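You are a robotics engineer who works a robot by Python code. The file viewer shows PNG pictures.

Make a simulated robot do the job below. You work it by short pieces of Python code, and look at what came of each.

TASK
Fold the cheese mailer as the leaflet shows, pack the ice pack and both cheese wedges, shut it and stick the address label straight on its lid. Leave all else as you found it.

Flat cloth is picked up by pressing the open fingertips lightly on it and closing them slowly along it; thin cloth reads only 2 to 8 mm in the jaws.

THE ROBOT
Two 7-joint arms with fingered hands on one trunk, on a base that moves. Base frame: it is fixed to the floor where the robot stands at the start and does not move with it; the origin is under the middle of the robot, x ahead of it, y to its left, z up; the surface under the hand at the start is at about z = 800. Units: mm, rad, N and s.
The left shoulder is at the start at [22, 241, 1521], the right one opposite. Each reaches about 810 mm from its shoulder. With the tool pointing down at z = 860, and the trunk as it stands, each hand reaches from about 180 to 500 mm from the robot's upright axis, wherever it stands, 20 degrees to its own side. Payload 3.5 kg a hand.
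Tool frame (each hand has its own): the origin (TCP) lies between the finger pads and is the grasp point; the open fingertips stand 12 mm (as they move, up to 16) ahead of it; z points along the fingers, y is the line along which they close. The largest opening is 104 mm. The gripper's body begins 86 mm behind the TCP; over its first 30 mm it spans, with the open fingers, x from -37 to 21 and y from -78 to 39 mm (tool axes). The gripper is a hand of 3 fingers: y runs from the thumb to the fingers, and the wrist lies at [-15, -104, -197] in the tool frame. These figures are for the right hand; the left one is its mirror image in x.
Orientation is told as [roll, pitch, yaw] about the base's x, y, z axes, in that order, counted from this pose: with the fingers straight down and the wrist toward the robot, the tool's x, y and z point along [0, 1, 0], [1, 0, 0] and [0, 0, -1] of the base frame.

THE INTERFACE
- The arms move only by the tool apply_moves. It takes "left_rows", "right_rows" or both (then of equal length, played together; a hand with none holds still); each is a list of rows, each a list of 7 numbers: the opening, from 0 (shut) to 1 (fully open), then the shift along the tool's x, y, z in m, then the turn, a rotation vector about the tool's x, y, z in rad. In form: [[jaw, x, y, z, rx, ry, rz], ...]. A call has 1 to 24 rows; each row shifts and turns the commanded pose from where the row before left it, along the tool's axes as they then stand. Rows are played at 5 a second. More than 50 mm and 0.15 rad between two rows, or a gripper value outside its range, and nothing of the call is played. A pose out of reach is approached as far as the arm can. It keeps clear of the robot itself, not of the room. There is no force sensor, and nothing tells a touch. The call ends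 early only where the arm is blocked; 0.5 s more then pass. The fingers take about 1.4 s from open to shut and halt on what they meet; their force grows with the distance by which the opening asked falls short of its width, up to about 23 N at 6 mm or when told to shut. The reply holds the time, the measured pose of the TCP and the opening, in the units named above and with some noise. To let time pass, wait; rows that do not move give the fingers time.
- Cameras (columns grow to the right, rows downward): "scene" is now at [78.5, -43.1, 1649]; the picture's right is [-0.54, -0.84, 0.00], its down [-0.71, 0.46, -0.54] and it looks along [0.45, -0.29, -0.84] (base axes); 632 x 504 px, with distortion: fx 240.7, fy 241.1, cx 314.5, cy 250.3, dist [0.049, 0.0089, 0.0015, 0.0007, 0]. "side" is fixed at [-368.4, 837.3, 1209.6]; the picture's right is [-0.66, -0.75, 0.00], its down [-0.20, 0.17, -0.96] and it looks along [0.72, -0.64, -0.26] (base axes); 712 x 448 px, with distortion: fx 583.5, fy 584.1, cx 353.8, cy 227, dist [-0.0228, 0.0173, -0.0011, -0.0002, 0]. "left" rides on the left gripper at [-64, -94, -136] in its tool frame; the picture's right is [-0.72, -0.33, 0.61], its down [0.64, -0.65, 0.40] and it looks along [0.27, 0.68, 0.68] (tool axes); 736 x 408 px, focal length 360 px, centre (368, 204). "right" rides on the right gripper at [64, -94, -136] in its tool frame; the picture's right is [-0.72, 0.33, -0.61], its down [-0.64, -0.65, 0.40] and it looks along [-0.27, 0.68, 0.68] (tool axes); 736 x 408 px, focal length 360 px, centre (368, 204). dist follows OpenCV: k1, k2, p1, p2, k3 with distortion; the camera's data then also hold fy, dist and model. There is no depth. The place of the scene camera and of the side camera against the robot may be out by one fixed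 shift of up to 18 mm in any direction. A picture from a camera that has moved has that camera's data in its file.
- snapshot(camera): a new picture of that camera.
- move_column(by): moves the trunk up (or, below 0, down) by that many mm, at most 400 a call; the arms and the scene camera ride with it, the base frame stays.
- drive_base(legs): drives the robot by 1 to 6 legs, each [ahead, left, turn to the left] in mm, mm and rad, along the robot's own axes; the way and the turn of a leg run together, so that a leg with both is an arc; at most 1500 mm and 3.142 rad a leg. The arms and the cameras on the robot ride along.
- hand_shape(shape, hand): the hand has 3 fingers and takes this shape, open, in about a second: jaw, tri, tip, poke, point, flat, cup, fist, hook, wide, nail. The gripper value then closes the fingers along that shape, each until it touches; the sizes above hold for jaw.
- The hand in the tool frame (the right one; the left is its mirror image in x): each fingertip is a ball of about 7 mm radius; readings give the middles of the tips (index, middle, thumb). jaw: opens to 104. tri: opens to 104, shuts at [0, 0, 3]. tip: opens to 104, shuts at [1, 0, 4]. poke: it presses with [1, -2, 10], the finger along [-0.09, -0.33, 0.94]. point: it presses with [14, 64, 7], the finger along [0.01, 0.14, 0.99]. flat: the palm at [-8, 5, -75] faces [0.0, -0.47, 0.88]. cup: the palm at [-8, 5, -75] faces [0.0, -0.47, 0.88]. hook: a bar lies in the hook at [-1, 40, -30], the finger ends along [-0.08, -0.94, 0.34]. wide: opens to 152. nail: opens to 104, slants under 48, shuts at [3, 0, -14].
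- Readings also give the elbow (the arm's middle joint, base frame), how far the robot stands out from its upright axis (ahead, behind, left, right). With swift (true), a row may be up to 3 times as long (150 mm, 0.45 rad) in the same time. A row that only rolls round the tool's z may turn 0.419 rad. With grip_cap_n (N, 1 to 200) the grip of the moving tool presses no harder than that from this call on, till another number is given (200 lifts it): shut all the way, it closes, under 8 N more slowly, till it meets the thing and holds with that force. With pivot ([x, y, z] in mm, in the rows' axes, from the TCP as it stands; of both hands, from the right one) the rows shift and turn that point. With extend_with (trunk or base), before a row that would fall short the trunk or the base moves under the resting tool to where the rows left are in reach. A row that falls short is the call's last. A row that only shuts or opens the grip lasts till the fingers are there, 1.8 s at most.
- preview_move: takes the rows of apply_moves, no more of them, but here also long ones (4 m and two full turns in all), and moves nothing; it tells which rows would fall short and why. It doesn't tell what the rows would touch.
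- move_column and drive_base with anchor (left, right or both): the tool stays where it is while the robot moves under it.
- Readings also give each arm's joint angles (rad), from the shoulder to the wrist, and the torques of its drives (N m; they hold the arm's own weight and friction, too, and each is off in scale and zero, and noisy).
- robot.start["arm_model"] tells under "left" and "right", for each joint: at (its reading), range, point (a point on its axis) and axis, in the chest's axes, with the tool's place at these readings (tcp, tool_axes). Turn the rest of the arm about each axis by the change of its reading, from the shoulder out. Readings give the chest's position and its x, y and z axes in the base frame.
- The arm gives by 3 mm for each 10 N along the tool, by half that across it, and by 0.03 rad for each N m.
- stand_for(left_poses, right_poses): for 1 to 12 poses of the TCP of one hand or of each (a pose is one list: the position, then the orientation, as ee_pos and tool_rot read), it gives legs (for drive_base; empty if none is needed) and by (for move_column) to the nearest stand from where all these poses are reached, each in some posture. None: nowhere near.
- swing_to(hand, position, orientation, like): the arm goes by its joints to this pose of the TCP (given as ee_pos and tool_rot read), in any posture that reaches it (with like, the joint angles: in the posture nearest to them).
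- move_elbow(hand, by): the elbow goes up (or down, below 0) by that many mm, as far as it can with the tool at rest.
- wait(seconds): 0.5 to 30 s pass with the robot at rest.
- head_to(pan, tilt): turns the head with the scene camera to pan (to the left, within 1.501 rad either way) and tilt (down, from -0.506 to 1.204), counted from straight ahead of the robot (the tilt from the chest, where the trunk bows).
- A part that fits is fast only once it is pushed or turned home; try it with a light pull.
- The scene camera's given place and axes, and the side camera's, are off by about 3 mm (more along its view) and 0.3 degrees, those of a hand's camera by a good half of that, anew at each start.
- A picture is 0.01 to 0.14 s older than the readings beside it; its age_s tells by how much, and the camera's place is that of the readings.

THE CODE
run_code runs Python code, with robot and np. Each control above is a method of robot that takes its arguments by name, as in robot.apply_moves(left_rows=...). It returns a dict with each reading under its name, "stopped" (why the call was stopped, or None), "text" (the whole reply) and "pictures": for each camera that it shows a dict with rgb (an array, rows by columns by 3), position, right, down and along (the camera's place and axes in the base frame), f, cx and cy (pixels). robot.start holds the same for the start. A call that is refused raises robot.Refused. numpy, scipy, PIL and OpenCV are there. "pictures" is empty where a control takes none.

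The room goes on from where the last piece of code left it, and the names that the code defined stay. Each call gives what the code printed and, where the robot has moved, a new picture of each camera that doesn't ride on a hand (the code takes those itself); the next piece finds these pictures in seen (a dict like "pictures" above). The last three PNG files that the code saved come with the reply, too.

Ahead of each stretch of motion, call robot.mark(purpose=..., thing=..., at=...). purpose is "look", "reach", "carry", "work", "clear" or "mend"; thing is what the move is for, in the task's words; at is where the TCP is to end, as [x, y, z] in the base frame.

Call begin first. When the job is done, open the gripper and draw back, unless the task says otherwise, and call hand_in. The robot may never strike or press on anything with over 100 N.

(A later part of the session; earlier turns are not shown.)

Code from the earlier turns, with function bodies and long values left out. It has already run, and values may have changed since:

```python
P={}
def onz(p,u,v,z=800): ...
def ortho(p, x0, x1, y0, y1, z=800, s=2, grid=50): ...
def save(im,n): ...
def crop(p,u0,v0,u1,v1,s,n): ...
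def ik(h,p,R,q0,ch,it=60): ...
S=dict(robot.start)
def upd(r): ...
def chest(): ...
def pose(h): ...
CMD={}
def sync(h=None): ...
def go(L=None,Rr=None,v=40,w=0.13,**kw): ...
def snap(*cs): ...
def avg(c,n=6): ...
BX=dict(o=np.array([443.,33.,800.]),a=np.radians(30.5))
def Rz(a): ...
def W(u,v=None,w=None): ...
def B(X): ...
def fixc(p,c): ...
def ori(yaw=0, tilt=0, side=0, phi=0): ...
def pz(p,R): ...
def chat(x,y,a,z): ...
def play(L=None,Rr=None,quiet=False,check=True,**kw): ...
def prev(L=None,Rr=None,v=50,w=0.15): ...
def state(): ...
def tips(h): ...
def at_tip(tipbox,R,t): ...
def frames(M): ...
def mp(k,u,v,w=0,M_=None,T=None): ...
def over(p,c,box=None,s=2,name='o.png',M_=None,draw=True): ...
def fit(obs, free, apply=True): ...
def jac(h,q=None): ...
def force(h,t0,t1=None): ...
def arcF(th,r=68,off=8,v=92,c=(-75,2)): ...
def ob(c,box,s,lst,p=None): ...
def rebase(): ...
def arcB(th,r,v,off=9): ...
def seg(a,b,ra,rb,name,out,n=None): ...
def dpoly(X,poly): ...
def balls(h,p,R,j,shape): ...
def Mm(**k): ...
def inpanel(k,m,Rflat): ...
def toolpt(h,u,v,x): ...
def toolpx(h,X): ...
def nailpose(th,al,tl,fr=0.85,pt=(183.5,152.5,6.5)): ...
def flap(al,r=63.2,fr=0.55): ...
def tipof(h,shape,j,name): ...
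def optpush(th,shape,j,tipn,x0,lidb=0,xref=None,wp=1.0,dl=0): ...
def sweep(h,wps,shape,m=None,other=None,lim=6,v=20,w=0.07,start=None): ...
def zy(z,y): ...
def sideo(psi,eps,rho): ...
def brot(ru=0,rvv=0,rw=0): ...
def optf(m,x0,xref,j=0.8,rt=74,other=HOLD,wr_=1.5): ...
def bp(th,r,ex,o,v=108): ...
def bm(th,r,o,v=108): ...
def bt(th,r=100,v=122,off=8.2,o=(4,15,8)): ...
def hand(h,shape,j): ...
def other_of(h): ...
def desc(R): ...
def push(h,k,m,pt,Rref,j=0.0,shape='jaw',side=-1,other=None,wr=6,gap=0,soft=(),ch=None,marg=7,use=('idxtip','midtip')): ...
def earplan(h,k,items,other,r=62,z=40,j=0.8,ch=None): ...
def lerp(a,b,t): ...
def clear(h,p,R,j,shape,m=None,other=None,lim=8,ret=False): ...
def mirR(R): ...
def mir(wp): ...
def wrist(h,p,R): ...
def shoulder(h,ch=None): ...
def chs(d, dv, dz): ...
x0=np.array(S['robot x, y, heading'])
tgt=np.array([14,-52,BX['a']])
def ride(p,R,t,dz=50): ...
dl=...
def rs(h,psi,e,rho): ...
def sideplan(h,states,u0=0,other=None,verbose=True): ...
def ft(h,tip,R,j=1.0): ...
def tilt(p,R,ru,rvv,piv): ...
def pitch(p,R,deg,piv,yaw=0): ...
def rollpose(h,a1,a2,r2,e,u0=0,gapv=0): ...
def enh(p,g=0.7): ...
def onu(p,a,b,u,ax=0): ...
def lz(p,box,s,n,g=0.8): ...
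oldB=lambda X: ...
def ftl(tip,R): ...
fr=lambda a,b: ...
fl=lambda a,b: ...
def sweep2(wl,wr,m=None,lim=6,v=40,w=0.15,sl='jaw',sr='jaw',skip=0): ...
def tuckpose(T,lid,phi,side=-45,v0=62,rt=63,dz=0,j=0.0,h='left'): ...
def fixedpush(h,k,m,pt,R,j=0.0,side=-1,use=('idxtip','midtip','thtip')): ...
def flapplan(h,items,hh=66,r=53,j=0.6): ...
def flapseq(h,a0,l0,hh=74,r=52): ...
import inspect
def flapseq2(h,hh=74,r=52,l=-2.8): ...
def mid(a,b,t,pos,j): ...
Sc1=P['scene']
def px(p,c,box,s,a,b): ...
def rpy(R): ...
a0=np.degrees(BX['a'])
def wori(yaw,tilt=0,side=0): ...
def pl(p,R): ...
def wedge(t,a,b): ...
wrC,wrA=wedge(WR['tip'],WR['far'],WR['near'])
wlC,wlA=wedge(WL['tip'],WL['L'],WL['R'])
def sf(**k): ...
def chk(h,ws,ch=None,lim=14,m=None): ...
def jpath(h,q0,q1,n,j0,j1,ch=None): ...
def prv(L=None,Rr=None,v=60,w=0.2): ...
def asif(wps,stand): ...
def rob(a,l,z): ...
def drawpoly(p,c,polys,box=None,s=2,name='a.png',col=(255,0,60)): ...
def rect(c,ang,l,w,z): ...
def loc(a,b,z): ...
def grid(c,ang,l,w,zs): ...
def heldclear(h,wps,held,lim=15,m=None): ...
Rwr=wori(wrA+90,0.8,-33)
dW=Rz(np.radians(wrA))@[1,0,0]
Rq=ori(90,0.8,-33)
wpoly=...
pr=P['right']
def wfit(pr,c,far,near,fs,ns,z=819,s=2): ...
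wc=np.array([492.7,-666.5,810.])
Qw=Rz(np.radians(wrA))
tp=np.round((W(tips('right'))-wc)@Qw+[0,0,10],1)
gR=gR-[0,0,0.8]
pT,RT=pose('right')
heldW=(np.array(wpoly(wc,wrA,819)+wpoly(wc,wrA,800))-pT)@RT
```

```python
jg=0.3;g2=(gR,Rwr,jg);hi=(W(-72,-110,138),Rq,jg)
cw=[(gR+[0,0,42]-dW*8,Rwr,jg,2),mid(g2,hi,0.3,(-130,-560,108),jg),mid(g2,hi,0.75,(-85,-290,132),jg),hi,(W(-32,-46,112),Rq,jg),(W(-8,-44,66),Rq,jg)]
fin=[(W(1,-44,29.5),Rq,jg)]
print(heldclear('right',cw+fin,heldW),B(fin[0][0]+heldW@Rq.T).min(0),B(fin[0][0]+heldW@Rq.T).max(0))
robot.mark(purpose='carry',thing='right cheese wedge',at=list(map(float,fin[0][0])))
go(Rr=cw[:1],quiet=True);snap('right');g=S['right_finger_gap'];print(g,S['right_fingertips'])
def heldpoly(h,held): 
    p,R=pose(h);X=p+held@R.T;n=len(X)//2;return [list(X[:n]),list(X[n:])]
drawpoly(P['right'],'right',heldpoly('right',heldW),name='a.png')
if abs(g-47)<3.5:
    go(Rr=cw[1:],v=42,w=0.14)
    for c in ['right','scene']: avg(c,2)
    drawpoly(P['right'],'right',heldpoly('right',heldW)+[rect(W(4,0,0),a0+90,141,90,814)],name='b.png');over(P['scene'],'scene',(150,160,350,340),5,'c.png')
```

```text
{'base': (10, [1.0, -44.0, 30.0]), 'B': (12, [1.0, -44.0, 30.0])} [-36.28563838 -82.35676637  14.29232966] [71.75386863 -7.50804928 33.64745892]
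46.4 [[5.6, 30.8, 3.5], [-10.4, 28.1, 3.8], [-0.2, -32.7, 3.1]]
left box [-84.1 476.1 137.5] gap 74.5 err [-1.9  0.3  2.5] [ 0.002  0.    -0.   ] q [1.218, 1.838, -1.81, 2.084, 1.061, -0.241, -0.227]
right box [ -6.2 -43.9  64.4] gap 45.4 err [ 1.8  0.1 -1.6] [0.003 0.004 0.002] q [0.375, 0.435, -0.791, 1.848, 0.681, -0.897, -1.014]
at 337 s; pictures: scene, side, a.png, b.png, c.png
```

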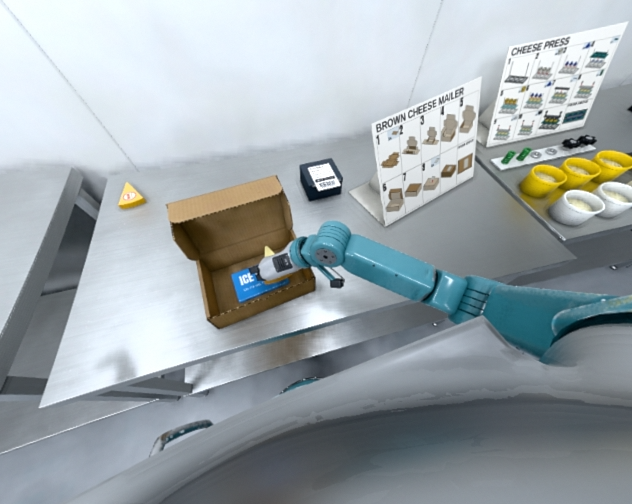

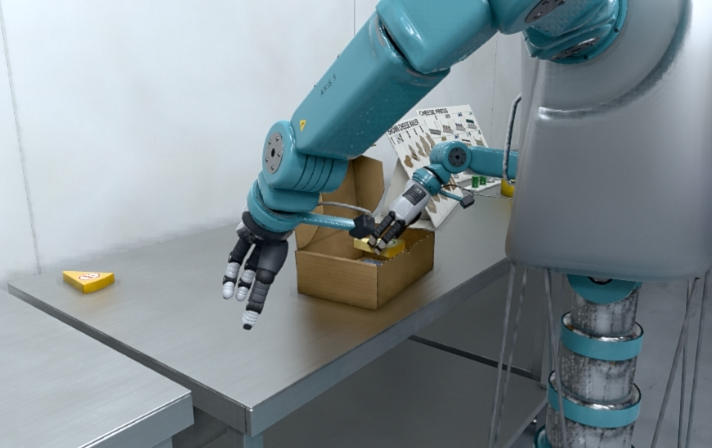

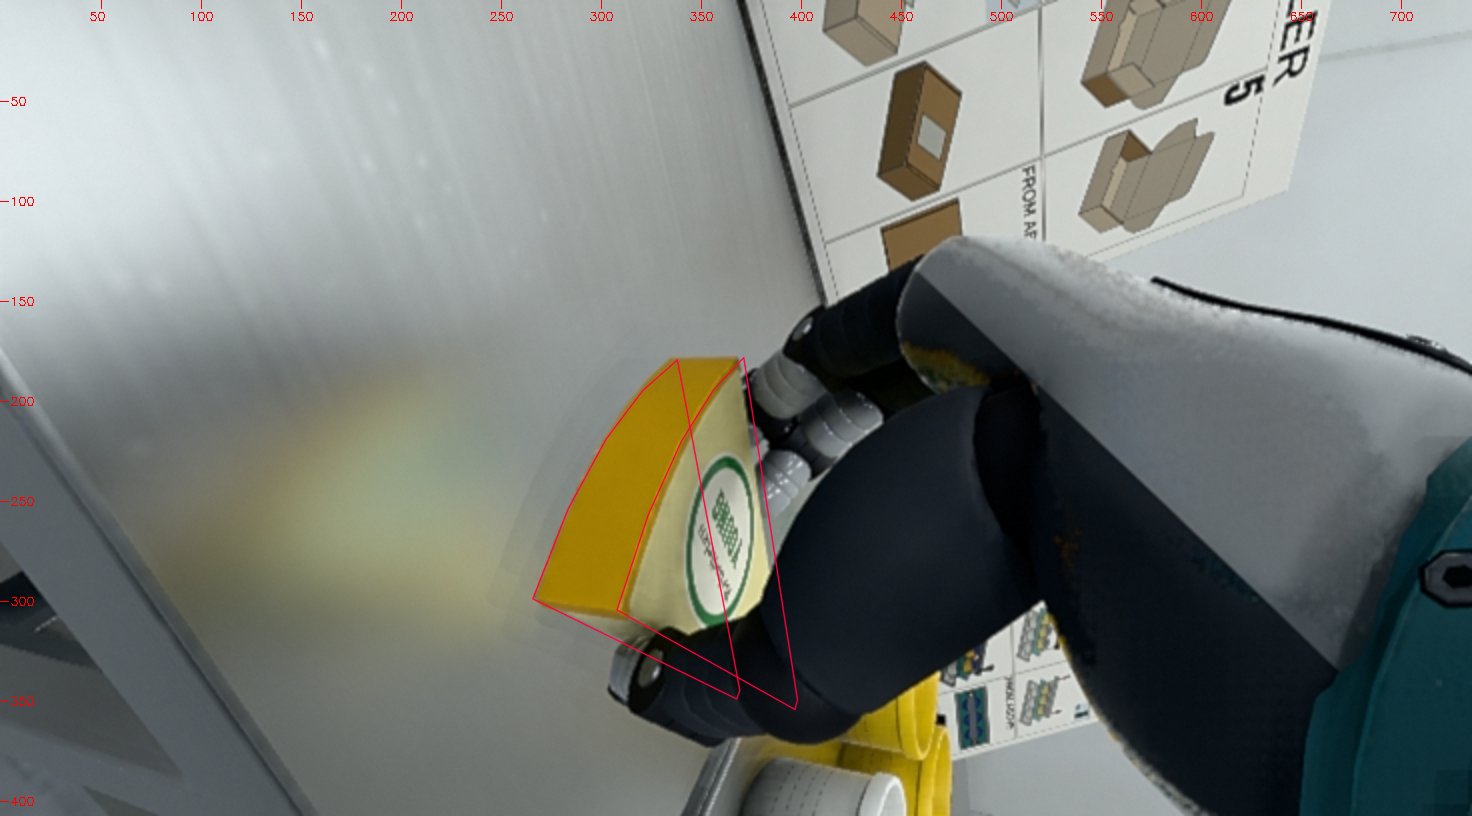

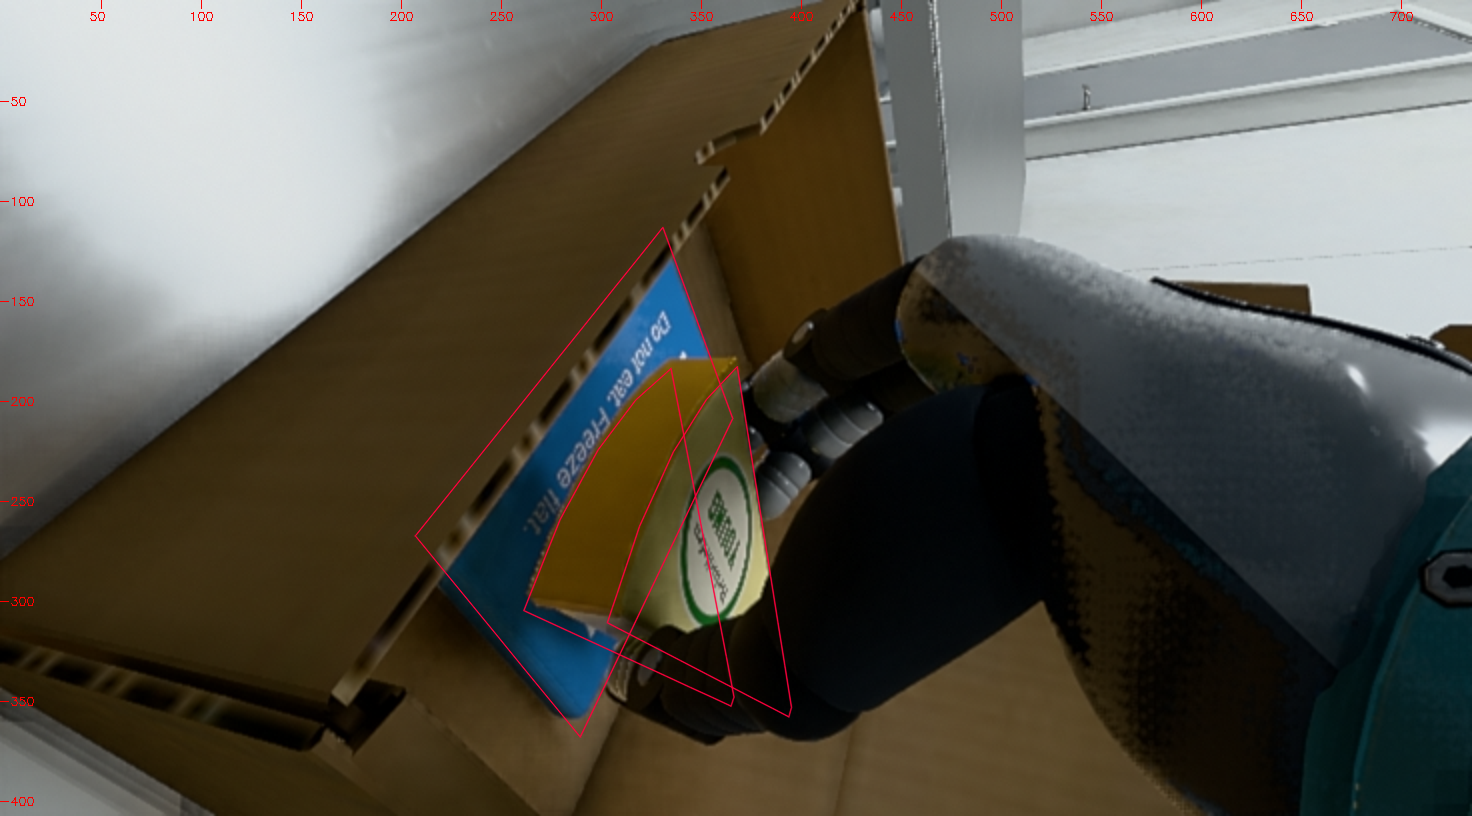

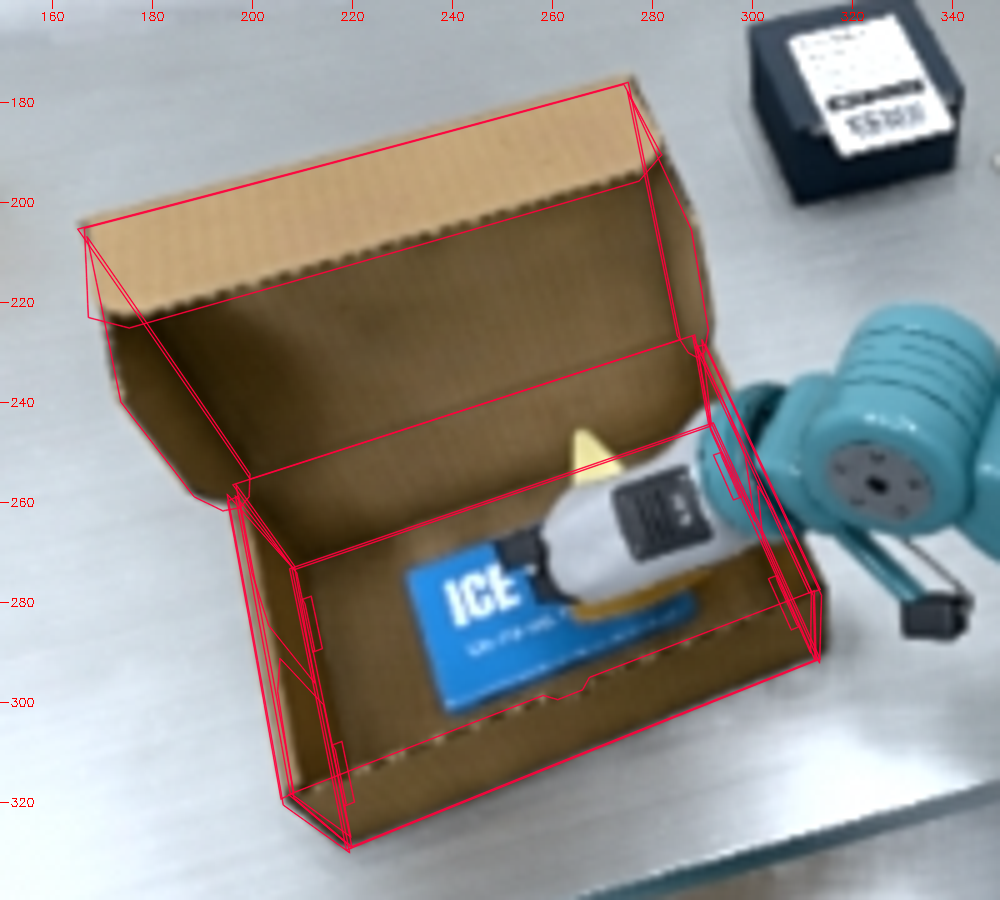

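```python
rw_=(W(-60,-240,135),ori(90,0,-22),0.3)
outR=[(W(-5,-43,60),Rq,0.62),(W(-30,-48,112),Rq,0.6),(W(-52,-120,138),ori(90,0,-28),0.5),rw_]
print(sweep('right',outR,'jaw',lim=12,start=(W(0,-43,30),Rq,0.62)));prv(None,[(W(0,-43,30),Rq,0.62)]+outR)
go(Rr=[(W(-1,-43,42),Rq,jg,1),(W(0,-43,29.8),Rq,jg,2)])
robot.mark(purpose='clear',thing='right cheese wedge',at=list(map(float,rw_[0])))
go(Rr=[(W(0,-43,29.8),Rq,0.62,1)],quiet=True,grip_cap_n=200);print(S['right_finger_gap'],tips('right'))
if S['right_finger_gap']>58:
    go(Rr=outR,v=40)
    avg('scene',3);over(P['scene'],'scene',(150,160,350,340),5,'c.png')
```

```text
{}
8 every row is in reach
left box [-84.3 476.1 137.5] gap 74.5 err [-2.1  0.4  2.5] [ 0.002  0.    -0.   ] q [1.218, 1.84, -1.81, 2.084, 1.061, -0.241, -0.227]
right box [  2.9 -42.6  30.6] gap 45.4 err [2.9 0.4 0.8] [ 0.004  0.002 -0.001] q [0.38, 0.407, -0.82, 1.71, 0.709, -0.792, -1.087]
66.6 [[ -0.4822248    1.39112572  24.50384527]
 [ 13.65881913  -2.21501408  34.05144351]
 [  3.41186354 -81.99262592  27.55278595]]
left box [-84.1 476.2 137.3] gap 74.5 err [-1.9  0.4  2.3] [ 0.002  0.    -0.   ] q [1.216, 1.841, -1.805, 2.086, 1.068, -0.241, -0.232]
right box [ -59.  -239.6  133.5] gap 31.4 err [ 1.   0.4 -1.5] [ 0.008  0.001 -0.   ] q [0.248, 1.019, -0.429, 2.063, 1.401, -1.011, -1.216]
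at 342 s; pictures: scene, side, c.png
```

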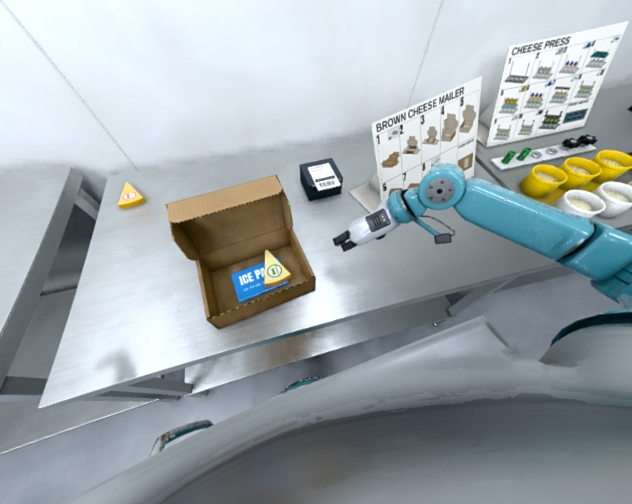

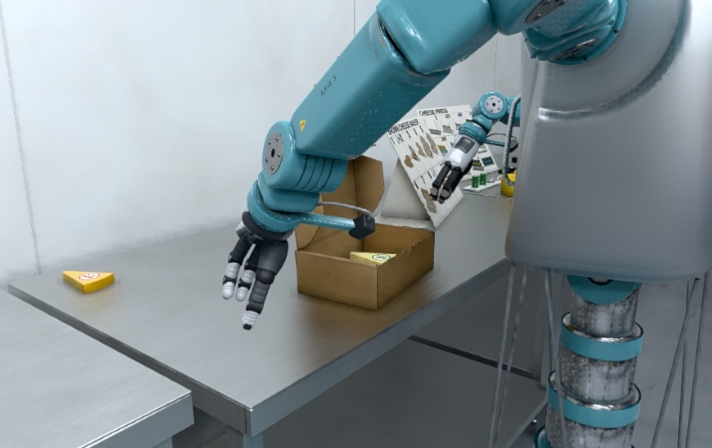

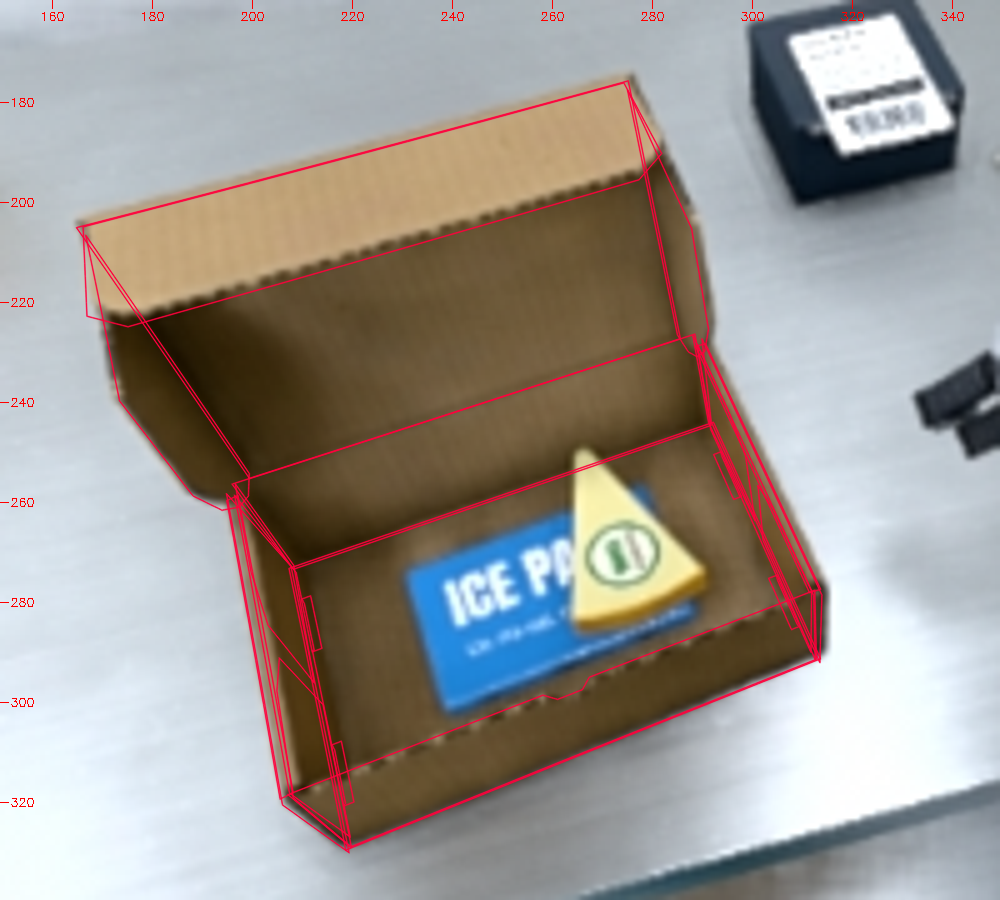

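```python
save(ortho(fixc(Sc1,'scene'),-100,800,-700,900,0,0.9,100),'a.png')
save(ortho(fixc(P['scene'],'scene'),-100,800,-700,900,200,0.9,100),'b.png')
crop(Sc1,160,290,400,420,6,'c.png')
for u,v in [(38,407),(577,259)]: print(onz(fixc(P['scene'],'scene'),u,v,800))
print(onz(fixc(Sc1,'scene'),143,297,800))
print(S['stands out'])
```

```text
[205.44236991 494.26402838 800.        ]
[ 437.14446082 -816.8901692   800.        ]
[201.94582981 489.19826032 800.        ]
[415.0, 240.0, 597.0, 569.0]
at 342 s; pictures: a.png, b.png, c.png
```

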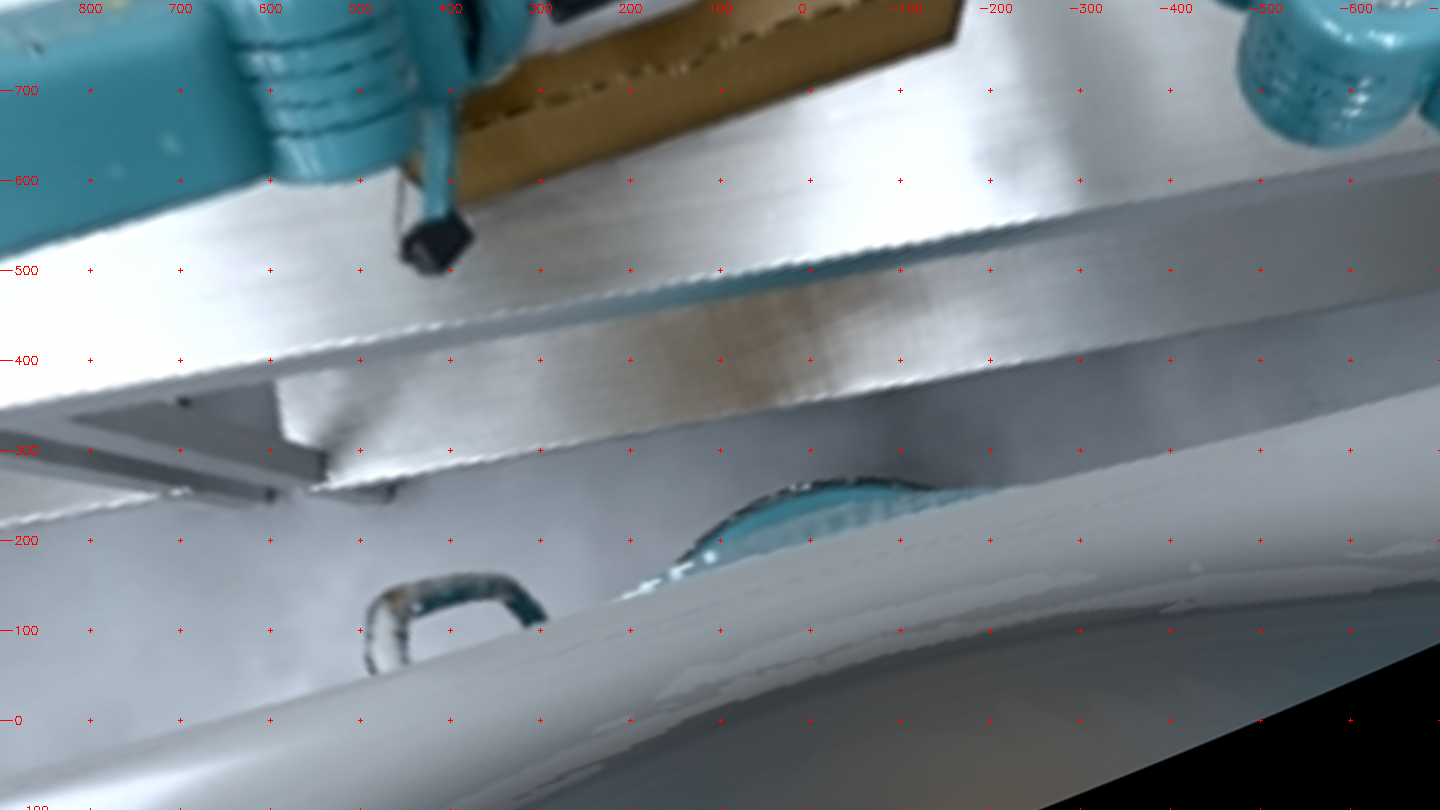

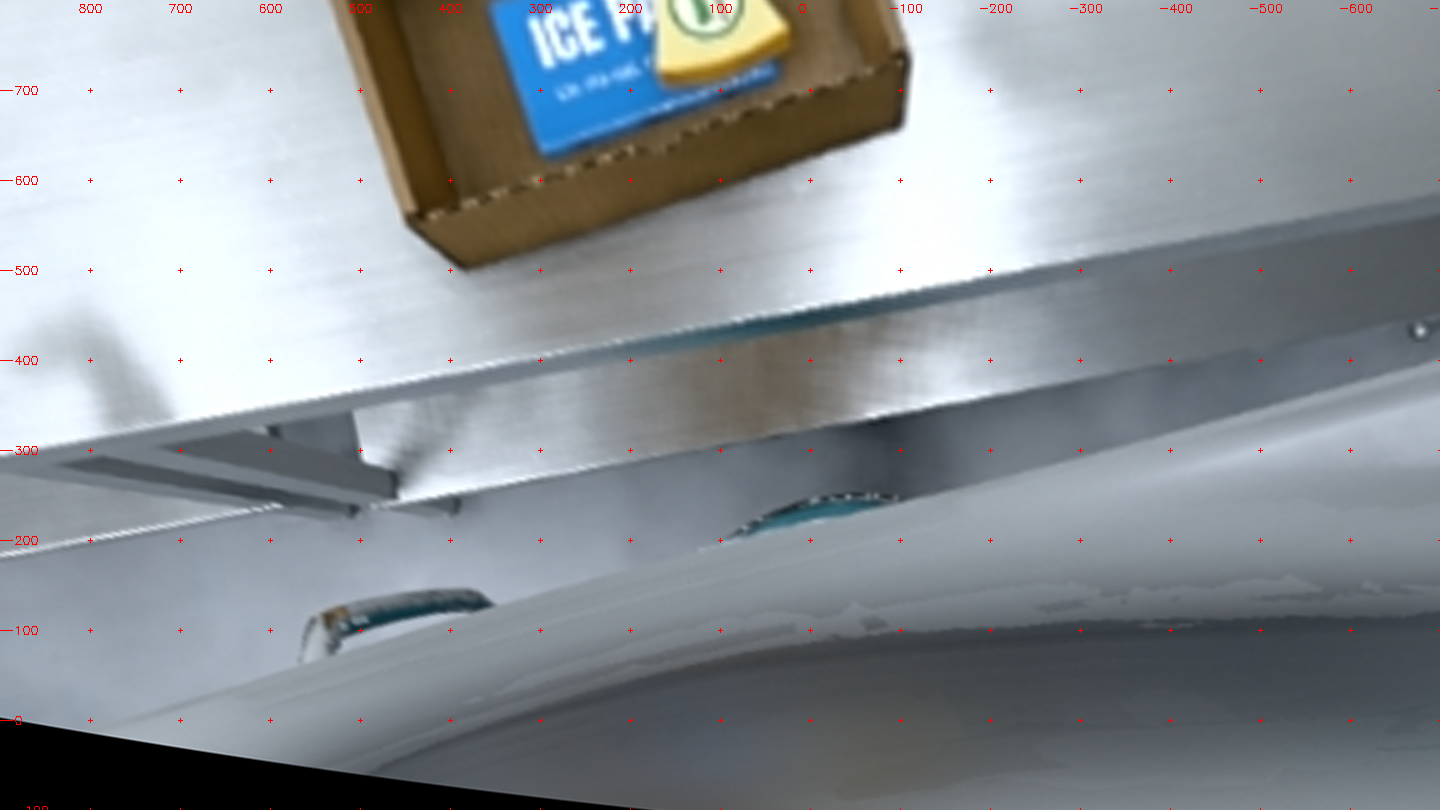

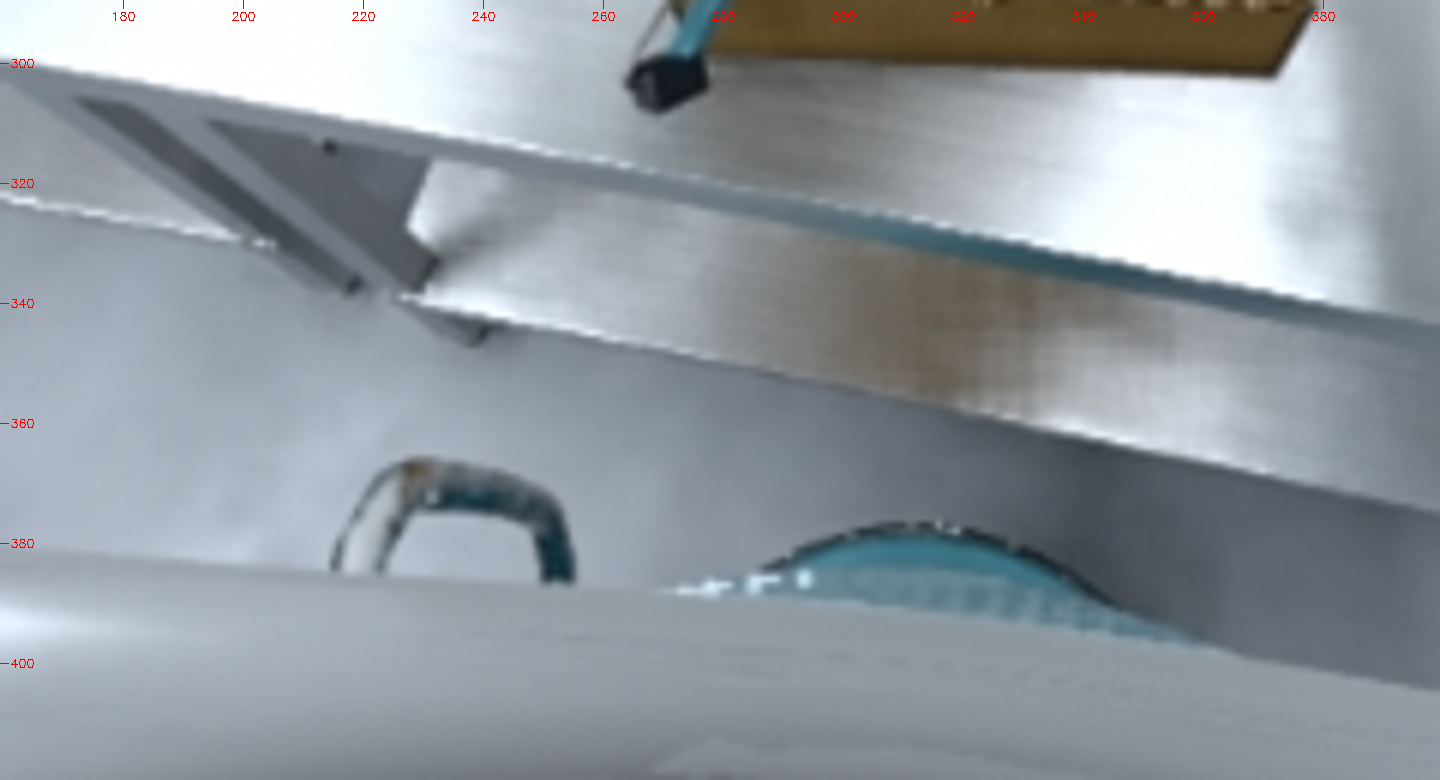

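```python
import types,linecache
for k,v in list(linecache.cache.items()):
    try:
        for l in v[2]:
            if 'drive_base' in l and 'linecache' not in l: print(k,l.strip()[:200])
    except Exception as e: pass
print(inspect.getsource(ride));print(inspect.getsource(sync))
def arc(b0,b1):
    th=b1[2]-b0[2];d=Rz(-b0[2])@[b1[0]-b0[0],b1[1]-b0[1],0];s=np.sinc(th/2/np.pi);v=Rz(-th/2)@d/s
    return [float(v[0]),float(v[1]),float(th)]
def along(b0,leg,t):
    th=leg[2]*t;d=Rz(b0[2]+th/2)@[leg[0]*t,leg[1]*t,0]*np.sinc(th/2/np.pi);return (b0[0]+d[0],b0[1]+d[1],b0[2]+th)
def carried(pz,b0,b1):
    Q=Rz(b1[2]-b0[2]);return (np.array([b1[0],b1[1],0])+Q@(pz[0]-[b0[0],b0[1],0]),Q@pz[1])+tuple(pz[2:])
b0=tuple(S['robot x, y, heading']);ST=(-32,330,np.radians(-50));leg=arc(b0,ST);print(leg)
def edge(x,y): return (205+(493-y)*0.18-x)*0.984
for t in np.linspace(0,1,7):
    bb=along(b0,leg,t);o=[]
    for h in ('left','right'):
        p,R,j=carried(CMD[h],b0,bb);o+=[np.round(p),clear(h,p,R,j,'jaw',lim=60)]
    print(np.round(bb,2),round(edge(*bb[:2])),o)
def chestat(bb):
    c,A=chest();return carried((c,A),S['robot x, y, heading'],bb)
for lean in (33,36,40):
    Rwl=wori(wlA-90,0,lean);q,e1,e2=ik('left',wlC+[0,0,4],Rwl,S['left_joint angles'],chestat(ST));print(lean,np.round(q,2),round(e1,1),round(e2,3))
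```

```text
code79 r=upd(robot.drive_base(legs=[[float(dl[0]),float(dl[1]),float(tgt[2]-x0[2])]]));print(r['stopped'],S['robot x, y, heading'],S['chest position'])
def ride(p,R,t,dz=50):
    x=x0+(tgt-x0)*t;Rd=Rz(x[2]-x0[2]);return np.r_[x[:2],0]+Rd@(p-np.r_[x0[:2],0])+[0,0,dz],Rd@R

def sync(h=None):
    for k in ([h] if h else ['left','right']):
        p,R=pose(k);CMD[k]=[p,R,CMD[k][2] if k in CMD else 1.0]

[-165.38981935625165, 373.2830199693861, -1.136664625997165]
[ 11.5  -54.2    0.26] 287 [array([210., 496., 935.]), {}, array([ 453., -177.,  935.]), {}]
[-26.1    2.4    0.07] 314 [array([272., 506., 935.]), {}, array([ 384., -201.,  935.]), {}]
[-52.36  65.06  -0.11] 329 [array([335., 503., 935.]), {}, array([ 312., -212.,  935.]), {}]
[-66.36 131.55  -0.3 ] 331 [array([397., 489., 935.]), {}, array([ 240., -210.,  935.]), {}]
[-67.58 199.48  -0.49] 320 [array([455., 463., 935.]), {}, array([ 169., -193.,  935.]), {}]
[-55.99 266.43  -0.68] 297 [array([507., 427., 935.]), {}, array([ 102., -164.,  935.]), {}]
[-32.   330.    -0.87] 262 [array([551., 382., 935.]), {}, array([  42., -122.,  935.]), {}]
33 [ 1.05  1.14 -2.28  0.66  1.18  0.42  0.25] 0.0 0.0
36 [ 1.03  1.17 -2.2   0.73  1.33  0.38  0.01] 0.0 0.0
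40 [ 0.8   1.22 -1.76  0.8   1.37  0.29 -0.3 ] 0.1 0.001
at 342 s; pictures: none, as the robot has not moved
```

```python
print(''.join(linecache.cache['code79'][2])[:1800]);print(x0,tgt,dl)
```

```text
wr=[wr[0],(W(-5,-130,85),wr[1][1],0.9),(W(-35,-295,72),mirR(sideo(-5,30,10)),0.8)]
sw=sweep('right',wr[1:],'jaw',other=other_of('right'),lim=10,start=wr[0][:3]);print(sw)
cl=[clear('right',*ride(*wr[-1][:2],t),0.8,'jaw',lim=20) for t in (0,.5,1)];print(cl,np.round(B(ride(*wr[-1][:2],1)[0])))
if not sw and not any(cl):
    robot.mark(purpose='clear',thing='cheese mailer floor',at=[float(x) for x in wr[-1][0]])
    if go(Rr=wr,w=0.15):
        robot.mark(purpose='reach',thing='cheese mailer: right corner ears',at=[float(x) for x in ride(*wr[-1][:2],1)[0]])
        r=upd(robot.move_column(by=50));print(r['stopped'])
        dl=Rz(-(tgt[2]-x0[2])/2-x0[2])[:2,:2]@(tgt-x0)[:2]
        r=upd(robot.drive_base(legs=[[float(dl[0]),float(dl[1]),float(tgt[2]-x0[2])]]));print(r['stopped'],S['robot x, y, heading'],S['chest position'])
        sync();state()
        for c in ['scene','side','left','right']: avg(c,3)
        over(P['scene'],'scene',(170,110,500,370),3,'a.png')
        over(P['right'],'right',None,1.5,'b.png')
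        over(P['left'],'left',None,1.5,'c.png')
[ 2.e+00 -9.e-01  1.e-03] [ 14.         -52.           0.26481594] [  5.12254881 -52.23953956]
at 342 s; pictures: none, as the robot has not moved
```

```python
robot.mark(purpose='reach',thing='left cheese wedge',at=list(map(float,wlC)))
r=upd(robot.head_to(pan=0.8,tilt=0.9))
cm={h:tuple(CMD[h]) for h in CMD}
r=upd(robot.drive_base(legs=[leg]));print(r['stopped'],S['robot x, y, heading'],ST,S['chest position'])
b1=tuple(S['robot x, y, heading'])
for h in CMD:
    CMD[h]=list(carried(cm[h],b0,b1))
state();print(edge(*b1[:2]))
for c in ['left','scene','side']: avg(c,3)
drawpoly(P['left'],'left',[wpoly(wlC,wlA,819),wpoly(wlC,wlA,800)])
drawpoly(P['scene'],'scene',[wpoly(wlC,wlA,819),wpoly(wlC,wlA,800)],None,2,'b.png')
```

```text
None [-36.1, 332.0, -0.859] (-32, 330, np.float64(-0.8726646259971648)) [-14.7, 310.4, 1280.1]
left box [203.9 269.8 137.8] gap 74.5 err [-1.3 -2.   2.8] [ 0.001 -0.003 -0.001] q [1.216, 1.841, -1.805, 2.086, 1.068, -0.243, -0.232]
right box [-429.8  -62.1  135.3] gap 31.0 err [ 0.6 -4.1  0.3] [ 0.003 -0.007 -0.004] q [0.248, 1.019, -0.431, 2.065, 1.396, -1.011, -1.213]
265.75872
at 347 s; pictures: scene, side, a.png, b.png
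```

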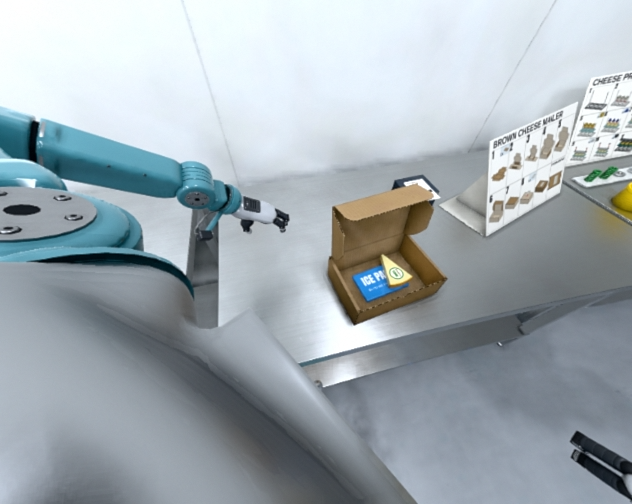

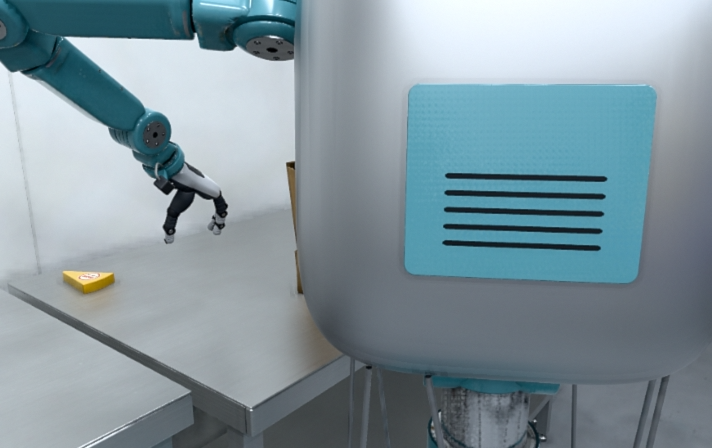

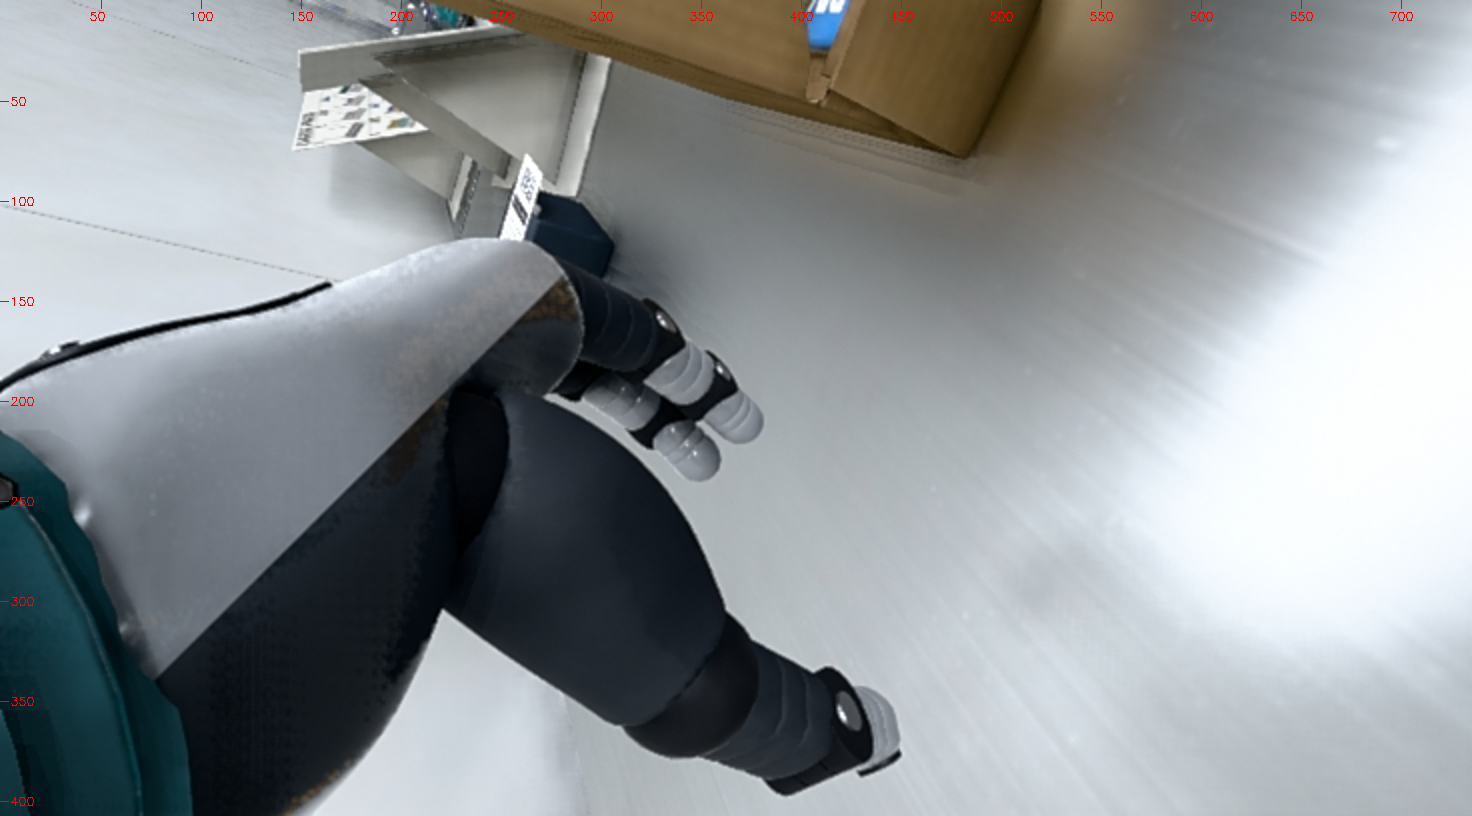

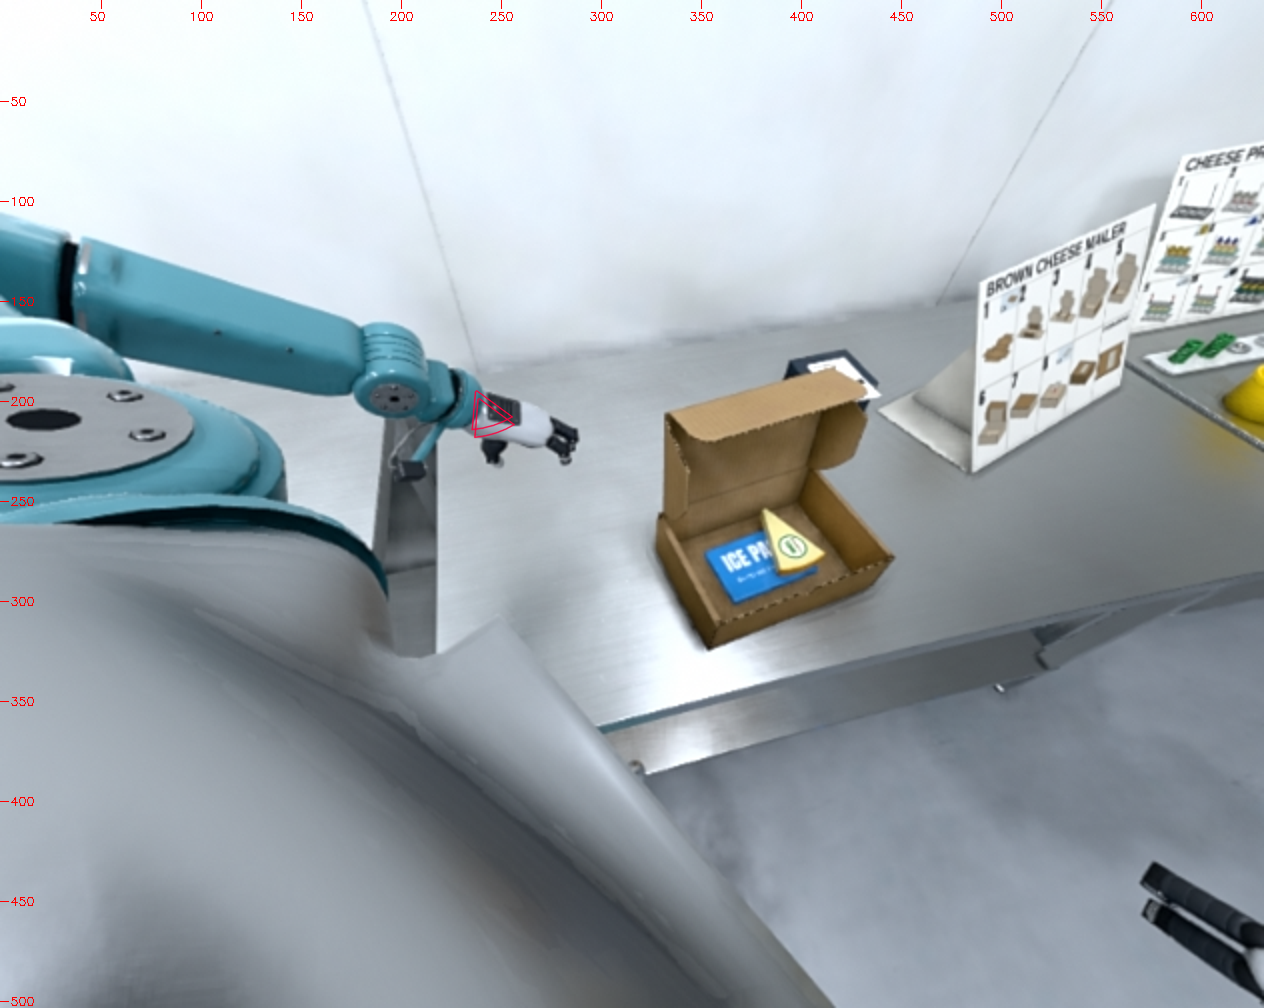

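```python
Rwl=mirR(ori(90-(wlA-a0),0.8,-36));dL=Rz(np.radians(wlA))@[1,0,0];print(np.round(Rwl,2),np.round(wori(wlA-90,0,36),2))
gL=wlC+[0,2,0]-dL*2;gL[2]=813
topL=(gL-Rwl[:,2]*25+[0,0,42],Rwl,0.8)
prv([topL,(gL,Rwl,0.75)])
go(L=[topL],v=42,w=0.1)
for c in ['left']: avg(c,3)
drawpoly(P['left'],'left',[wpoly(wlC,wlA,819),wpoly(wlC,wlA,800)])
```

```text
[[ 0.74  0.4   0.54]
 [ 0.33 -0.91  0.23]
 [ 0.59  0.01 -0.81]] [[ 0.74  0.4   0.54]
 [ 0.33 -0.91  0.24]
 [ 0.59  0.   -0.81]]
7 left hand would fall short: row 7 (row 7: joint 3, 7 at its end (1 is at the shoulder); short by 11.0 mm and 0.0 rad; another posture of the arm reaches the last pose; with extend_with the robot looks for a place from which the rows are in reach)
left box [452.  303.4  78.7] gap 84.8 err [-1.  -0.8  3.5] [ 0.002 -0.004 -0.002] q [1.058, 1.464, -1.827, 1.155, -1.833, -0.119, 2.827]
right box [-429.6  -61.6  133.2] gap 31.0 err [ 0.8 -3.5 -1.8] [ 0.003 -0.004 -0.003] q [0.257, 1.031, -0.431, 2.077, 1.403, -1.012, -1.199]
at 352 s; pictures: scene, side, a.png
```

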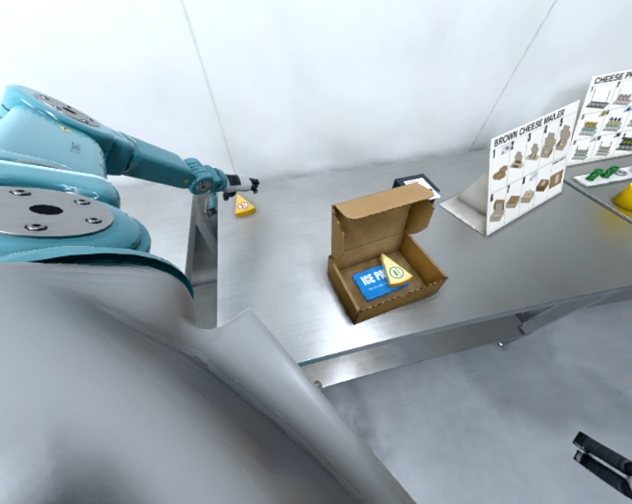

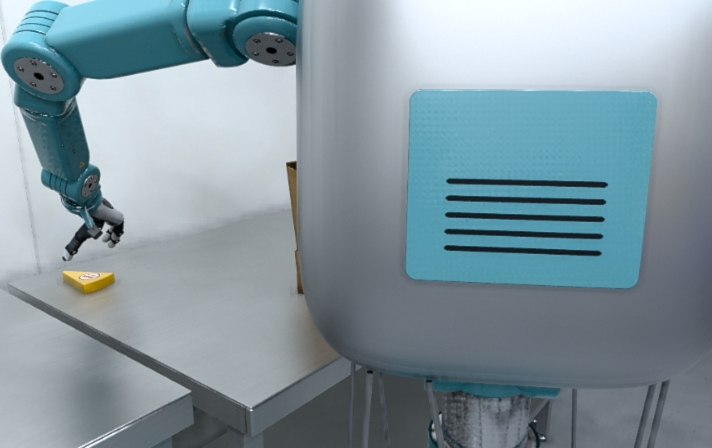

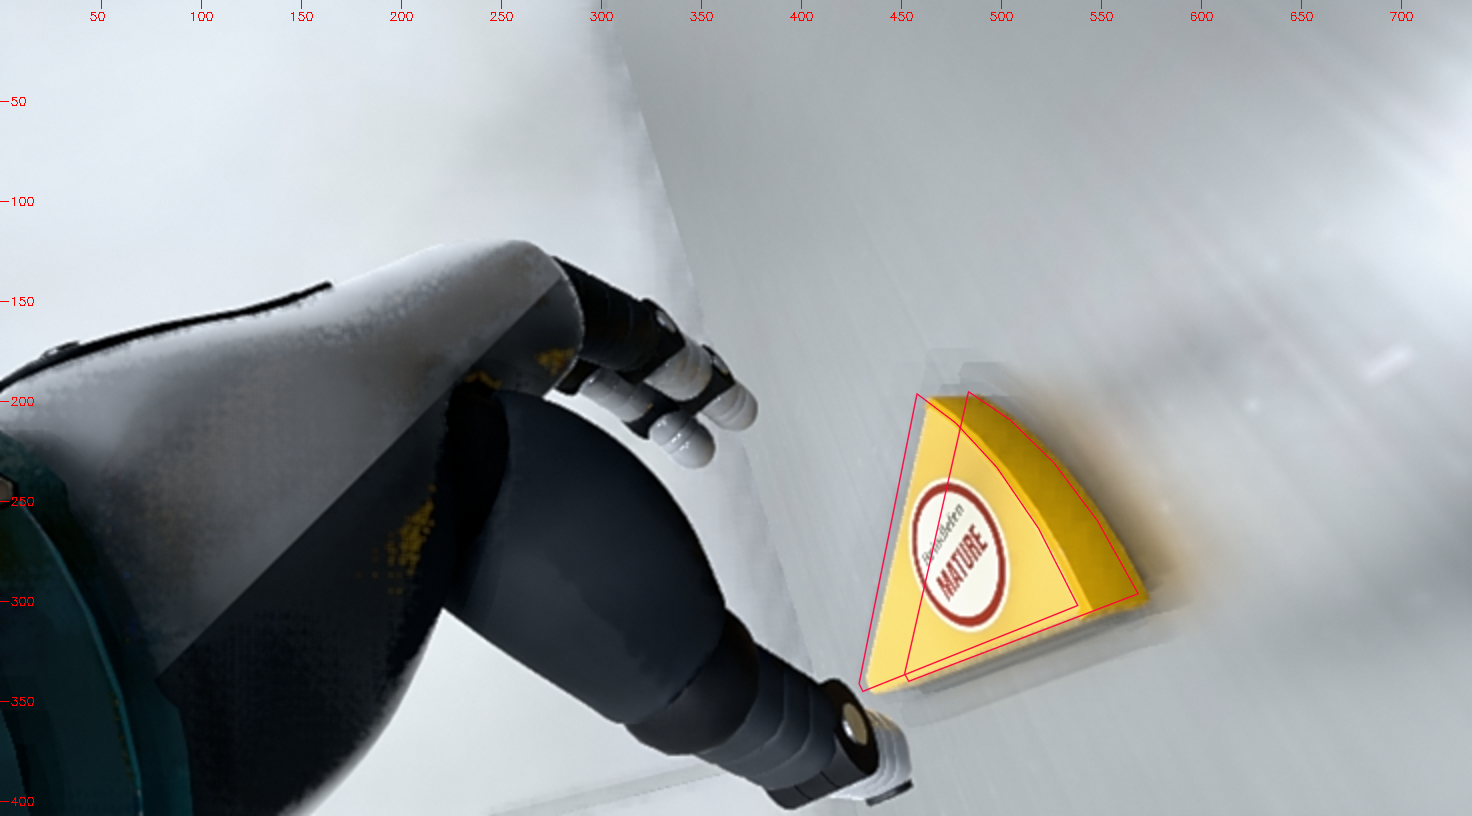

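```python
pr=P['left']
for z in (817,819): print(wfit(pr,'left',(926,398),(1096,613),(866,682),(880,693),z))
print(onz(*px(pr,'left',(0,0),2,1150,600),800),onz(*px(pr,'left',(0,0),2,1096,613),818))
wcl,wlA2=wfit(pr,'left',(926,398),(1096,613),(866,682),(880,693),818.3)
dL=Rz(np.radians(wlA2))@[1,0,0];errL=pose('left')[0]-CMD['left'][0];print(errL)
for lean in (33,36,39,42):
  for dy in (-4,0,4):
    R_=mirR(ori(90-(wlA2+dy-a0),0.8,-lean));g=wcl-dL*1.5-errL*[1,1,0];g[2]=811.5
    print(lean,dy,end=' ');prv([(g-dL*4+[0,0,22],R_,0.8),(g,R_,0.74)])
```

```text
sides [113.7 115.3] base 75.7 angle 38.6
(array([785.27578942, 506.08671113, 810.        ]), np.float64(23.541502865204595))
sides [112.  113.5] base 74.6 angle 38.6
(array([783.09111867, 506.67860827, 810.        ]), np.float64(23.541502865204603))
[740.44667887 527.45976391 800.        ] [739.60905489 527.93515361 818.        ]
sides [112.6 114.2] base 75.0 angle 38.6
[-0.68379032 -1.10656382  3.47654663]
33 -4 2 left hand would fall short: row 1 (row 1: joint 3, 7 at its end (1 is at the shoulder); short by 22.0 mm and 0.052 rad; another posture of the arm reaches the last pose; with extend_with the robot looks for a place from which the rows are in reach)
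33 0 2 left hand would fall short: row 1, 2 (row 1: joint 3, 7 at its end (1 is at the shoulder); short by 16.0 mm and 0.017 rad; another posture of the arm reaches the last pose; with extend_with the robot looks for a place from which the rows are in reach)
33 4 2 left hand would fall short: row 2 (row 2: joint 3, 7 at its end (1 is at the shoulder); short by 23.0 mm and 0.0 rad; another posture of the arm reaches the last pose; with extend_with the robot looks for a place from which the rows are in reach)
36 -4 2 left hand would fall short: row 1, 2 (row 1: joint 3, 7 at its end (1 is at the shoulder); short by 9.0 mm and 0.017 rad; another posture of the arm reaches the last pose; with extend_with the robot looks for a place from which the rows are in reach)
36 0 2 left hand would fall short: row 2 (row 2: joint 3, 7 at its end (1 is at the shoulder); short by 9.0 mm and 0.0 rad; another posture of the arm reaches the last pose; with extend_with the robot looks for a place from which the rows are in reach)
36 4 2 every row is in reach
39 -4 2 every row is in reach
39 0 2 every row is in reach
39 4 2 every row is in reach
42 -4 2 every row is in reach
42 0 2 every row is in reach
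42 4 2 every row is in reach
at 352 s; pictures: scene, side
```

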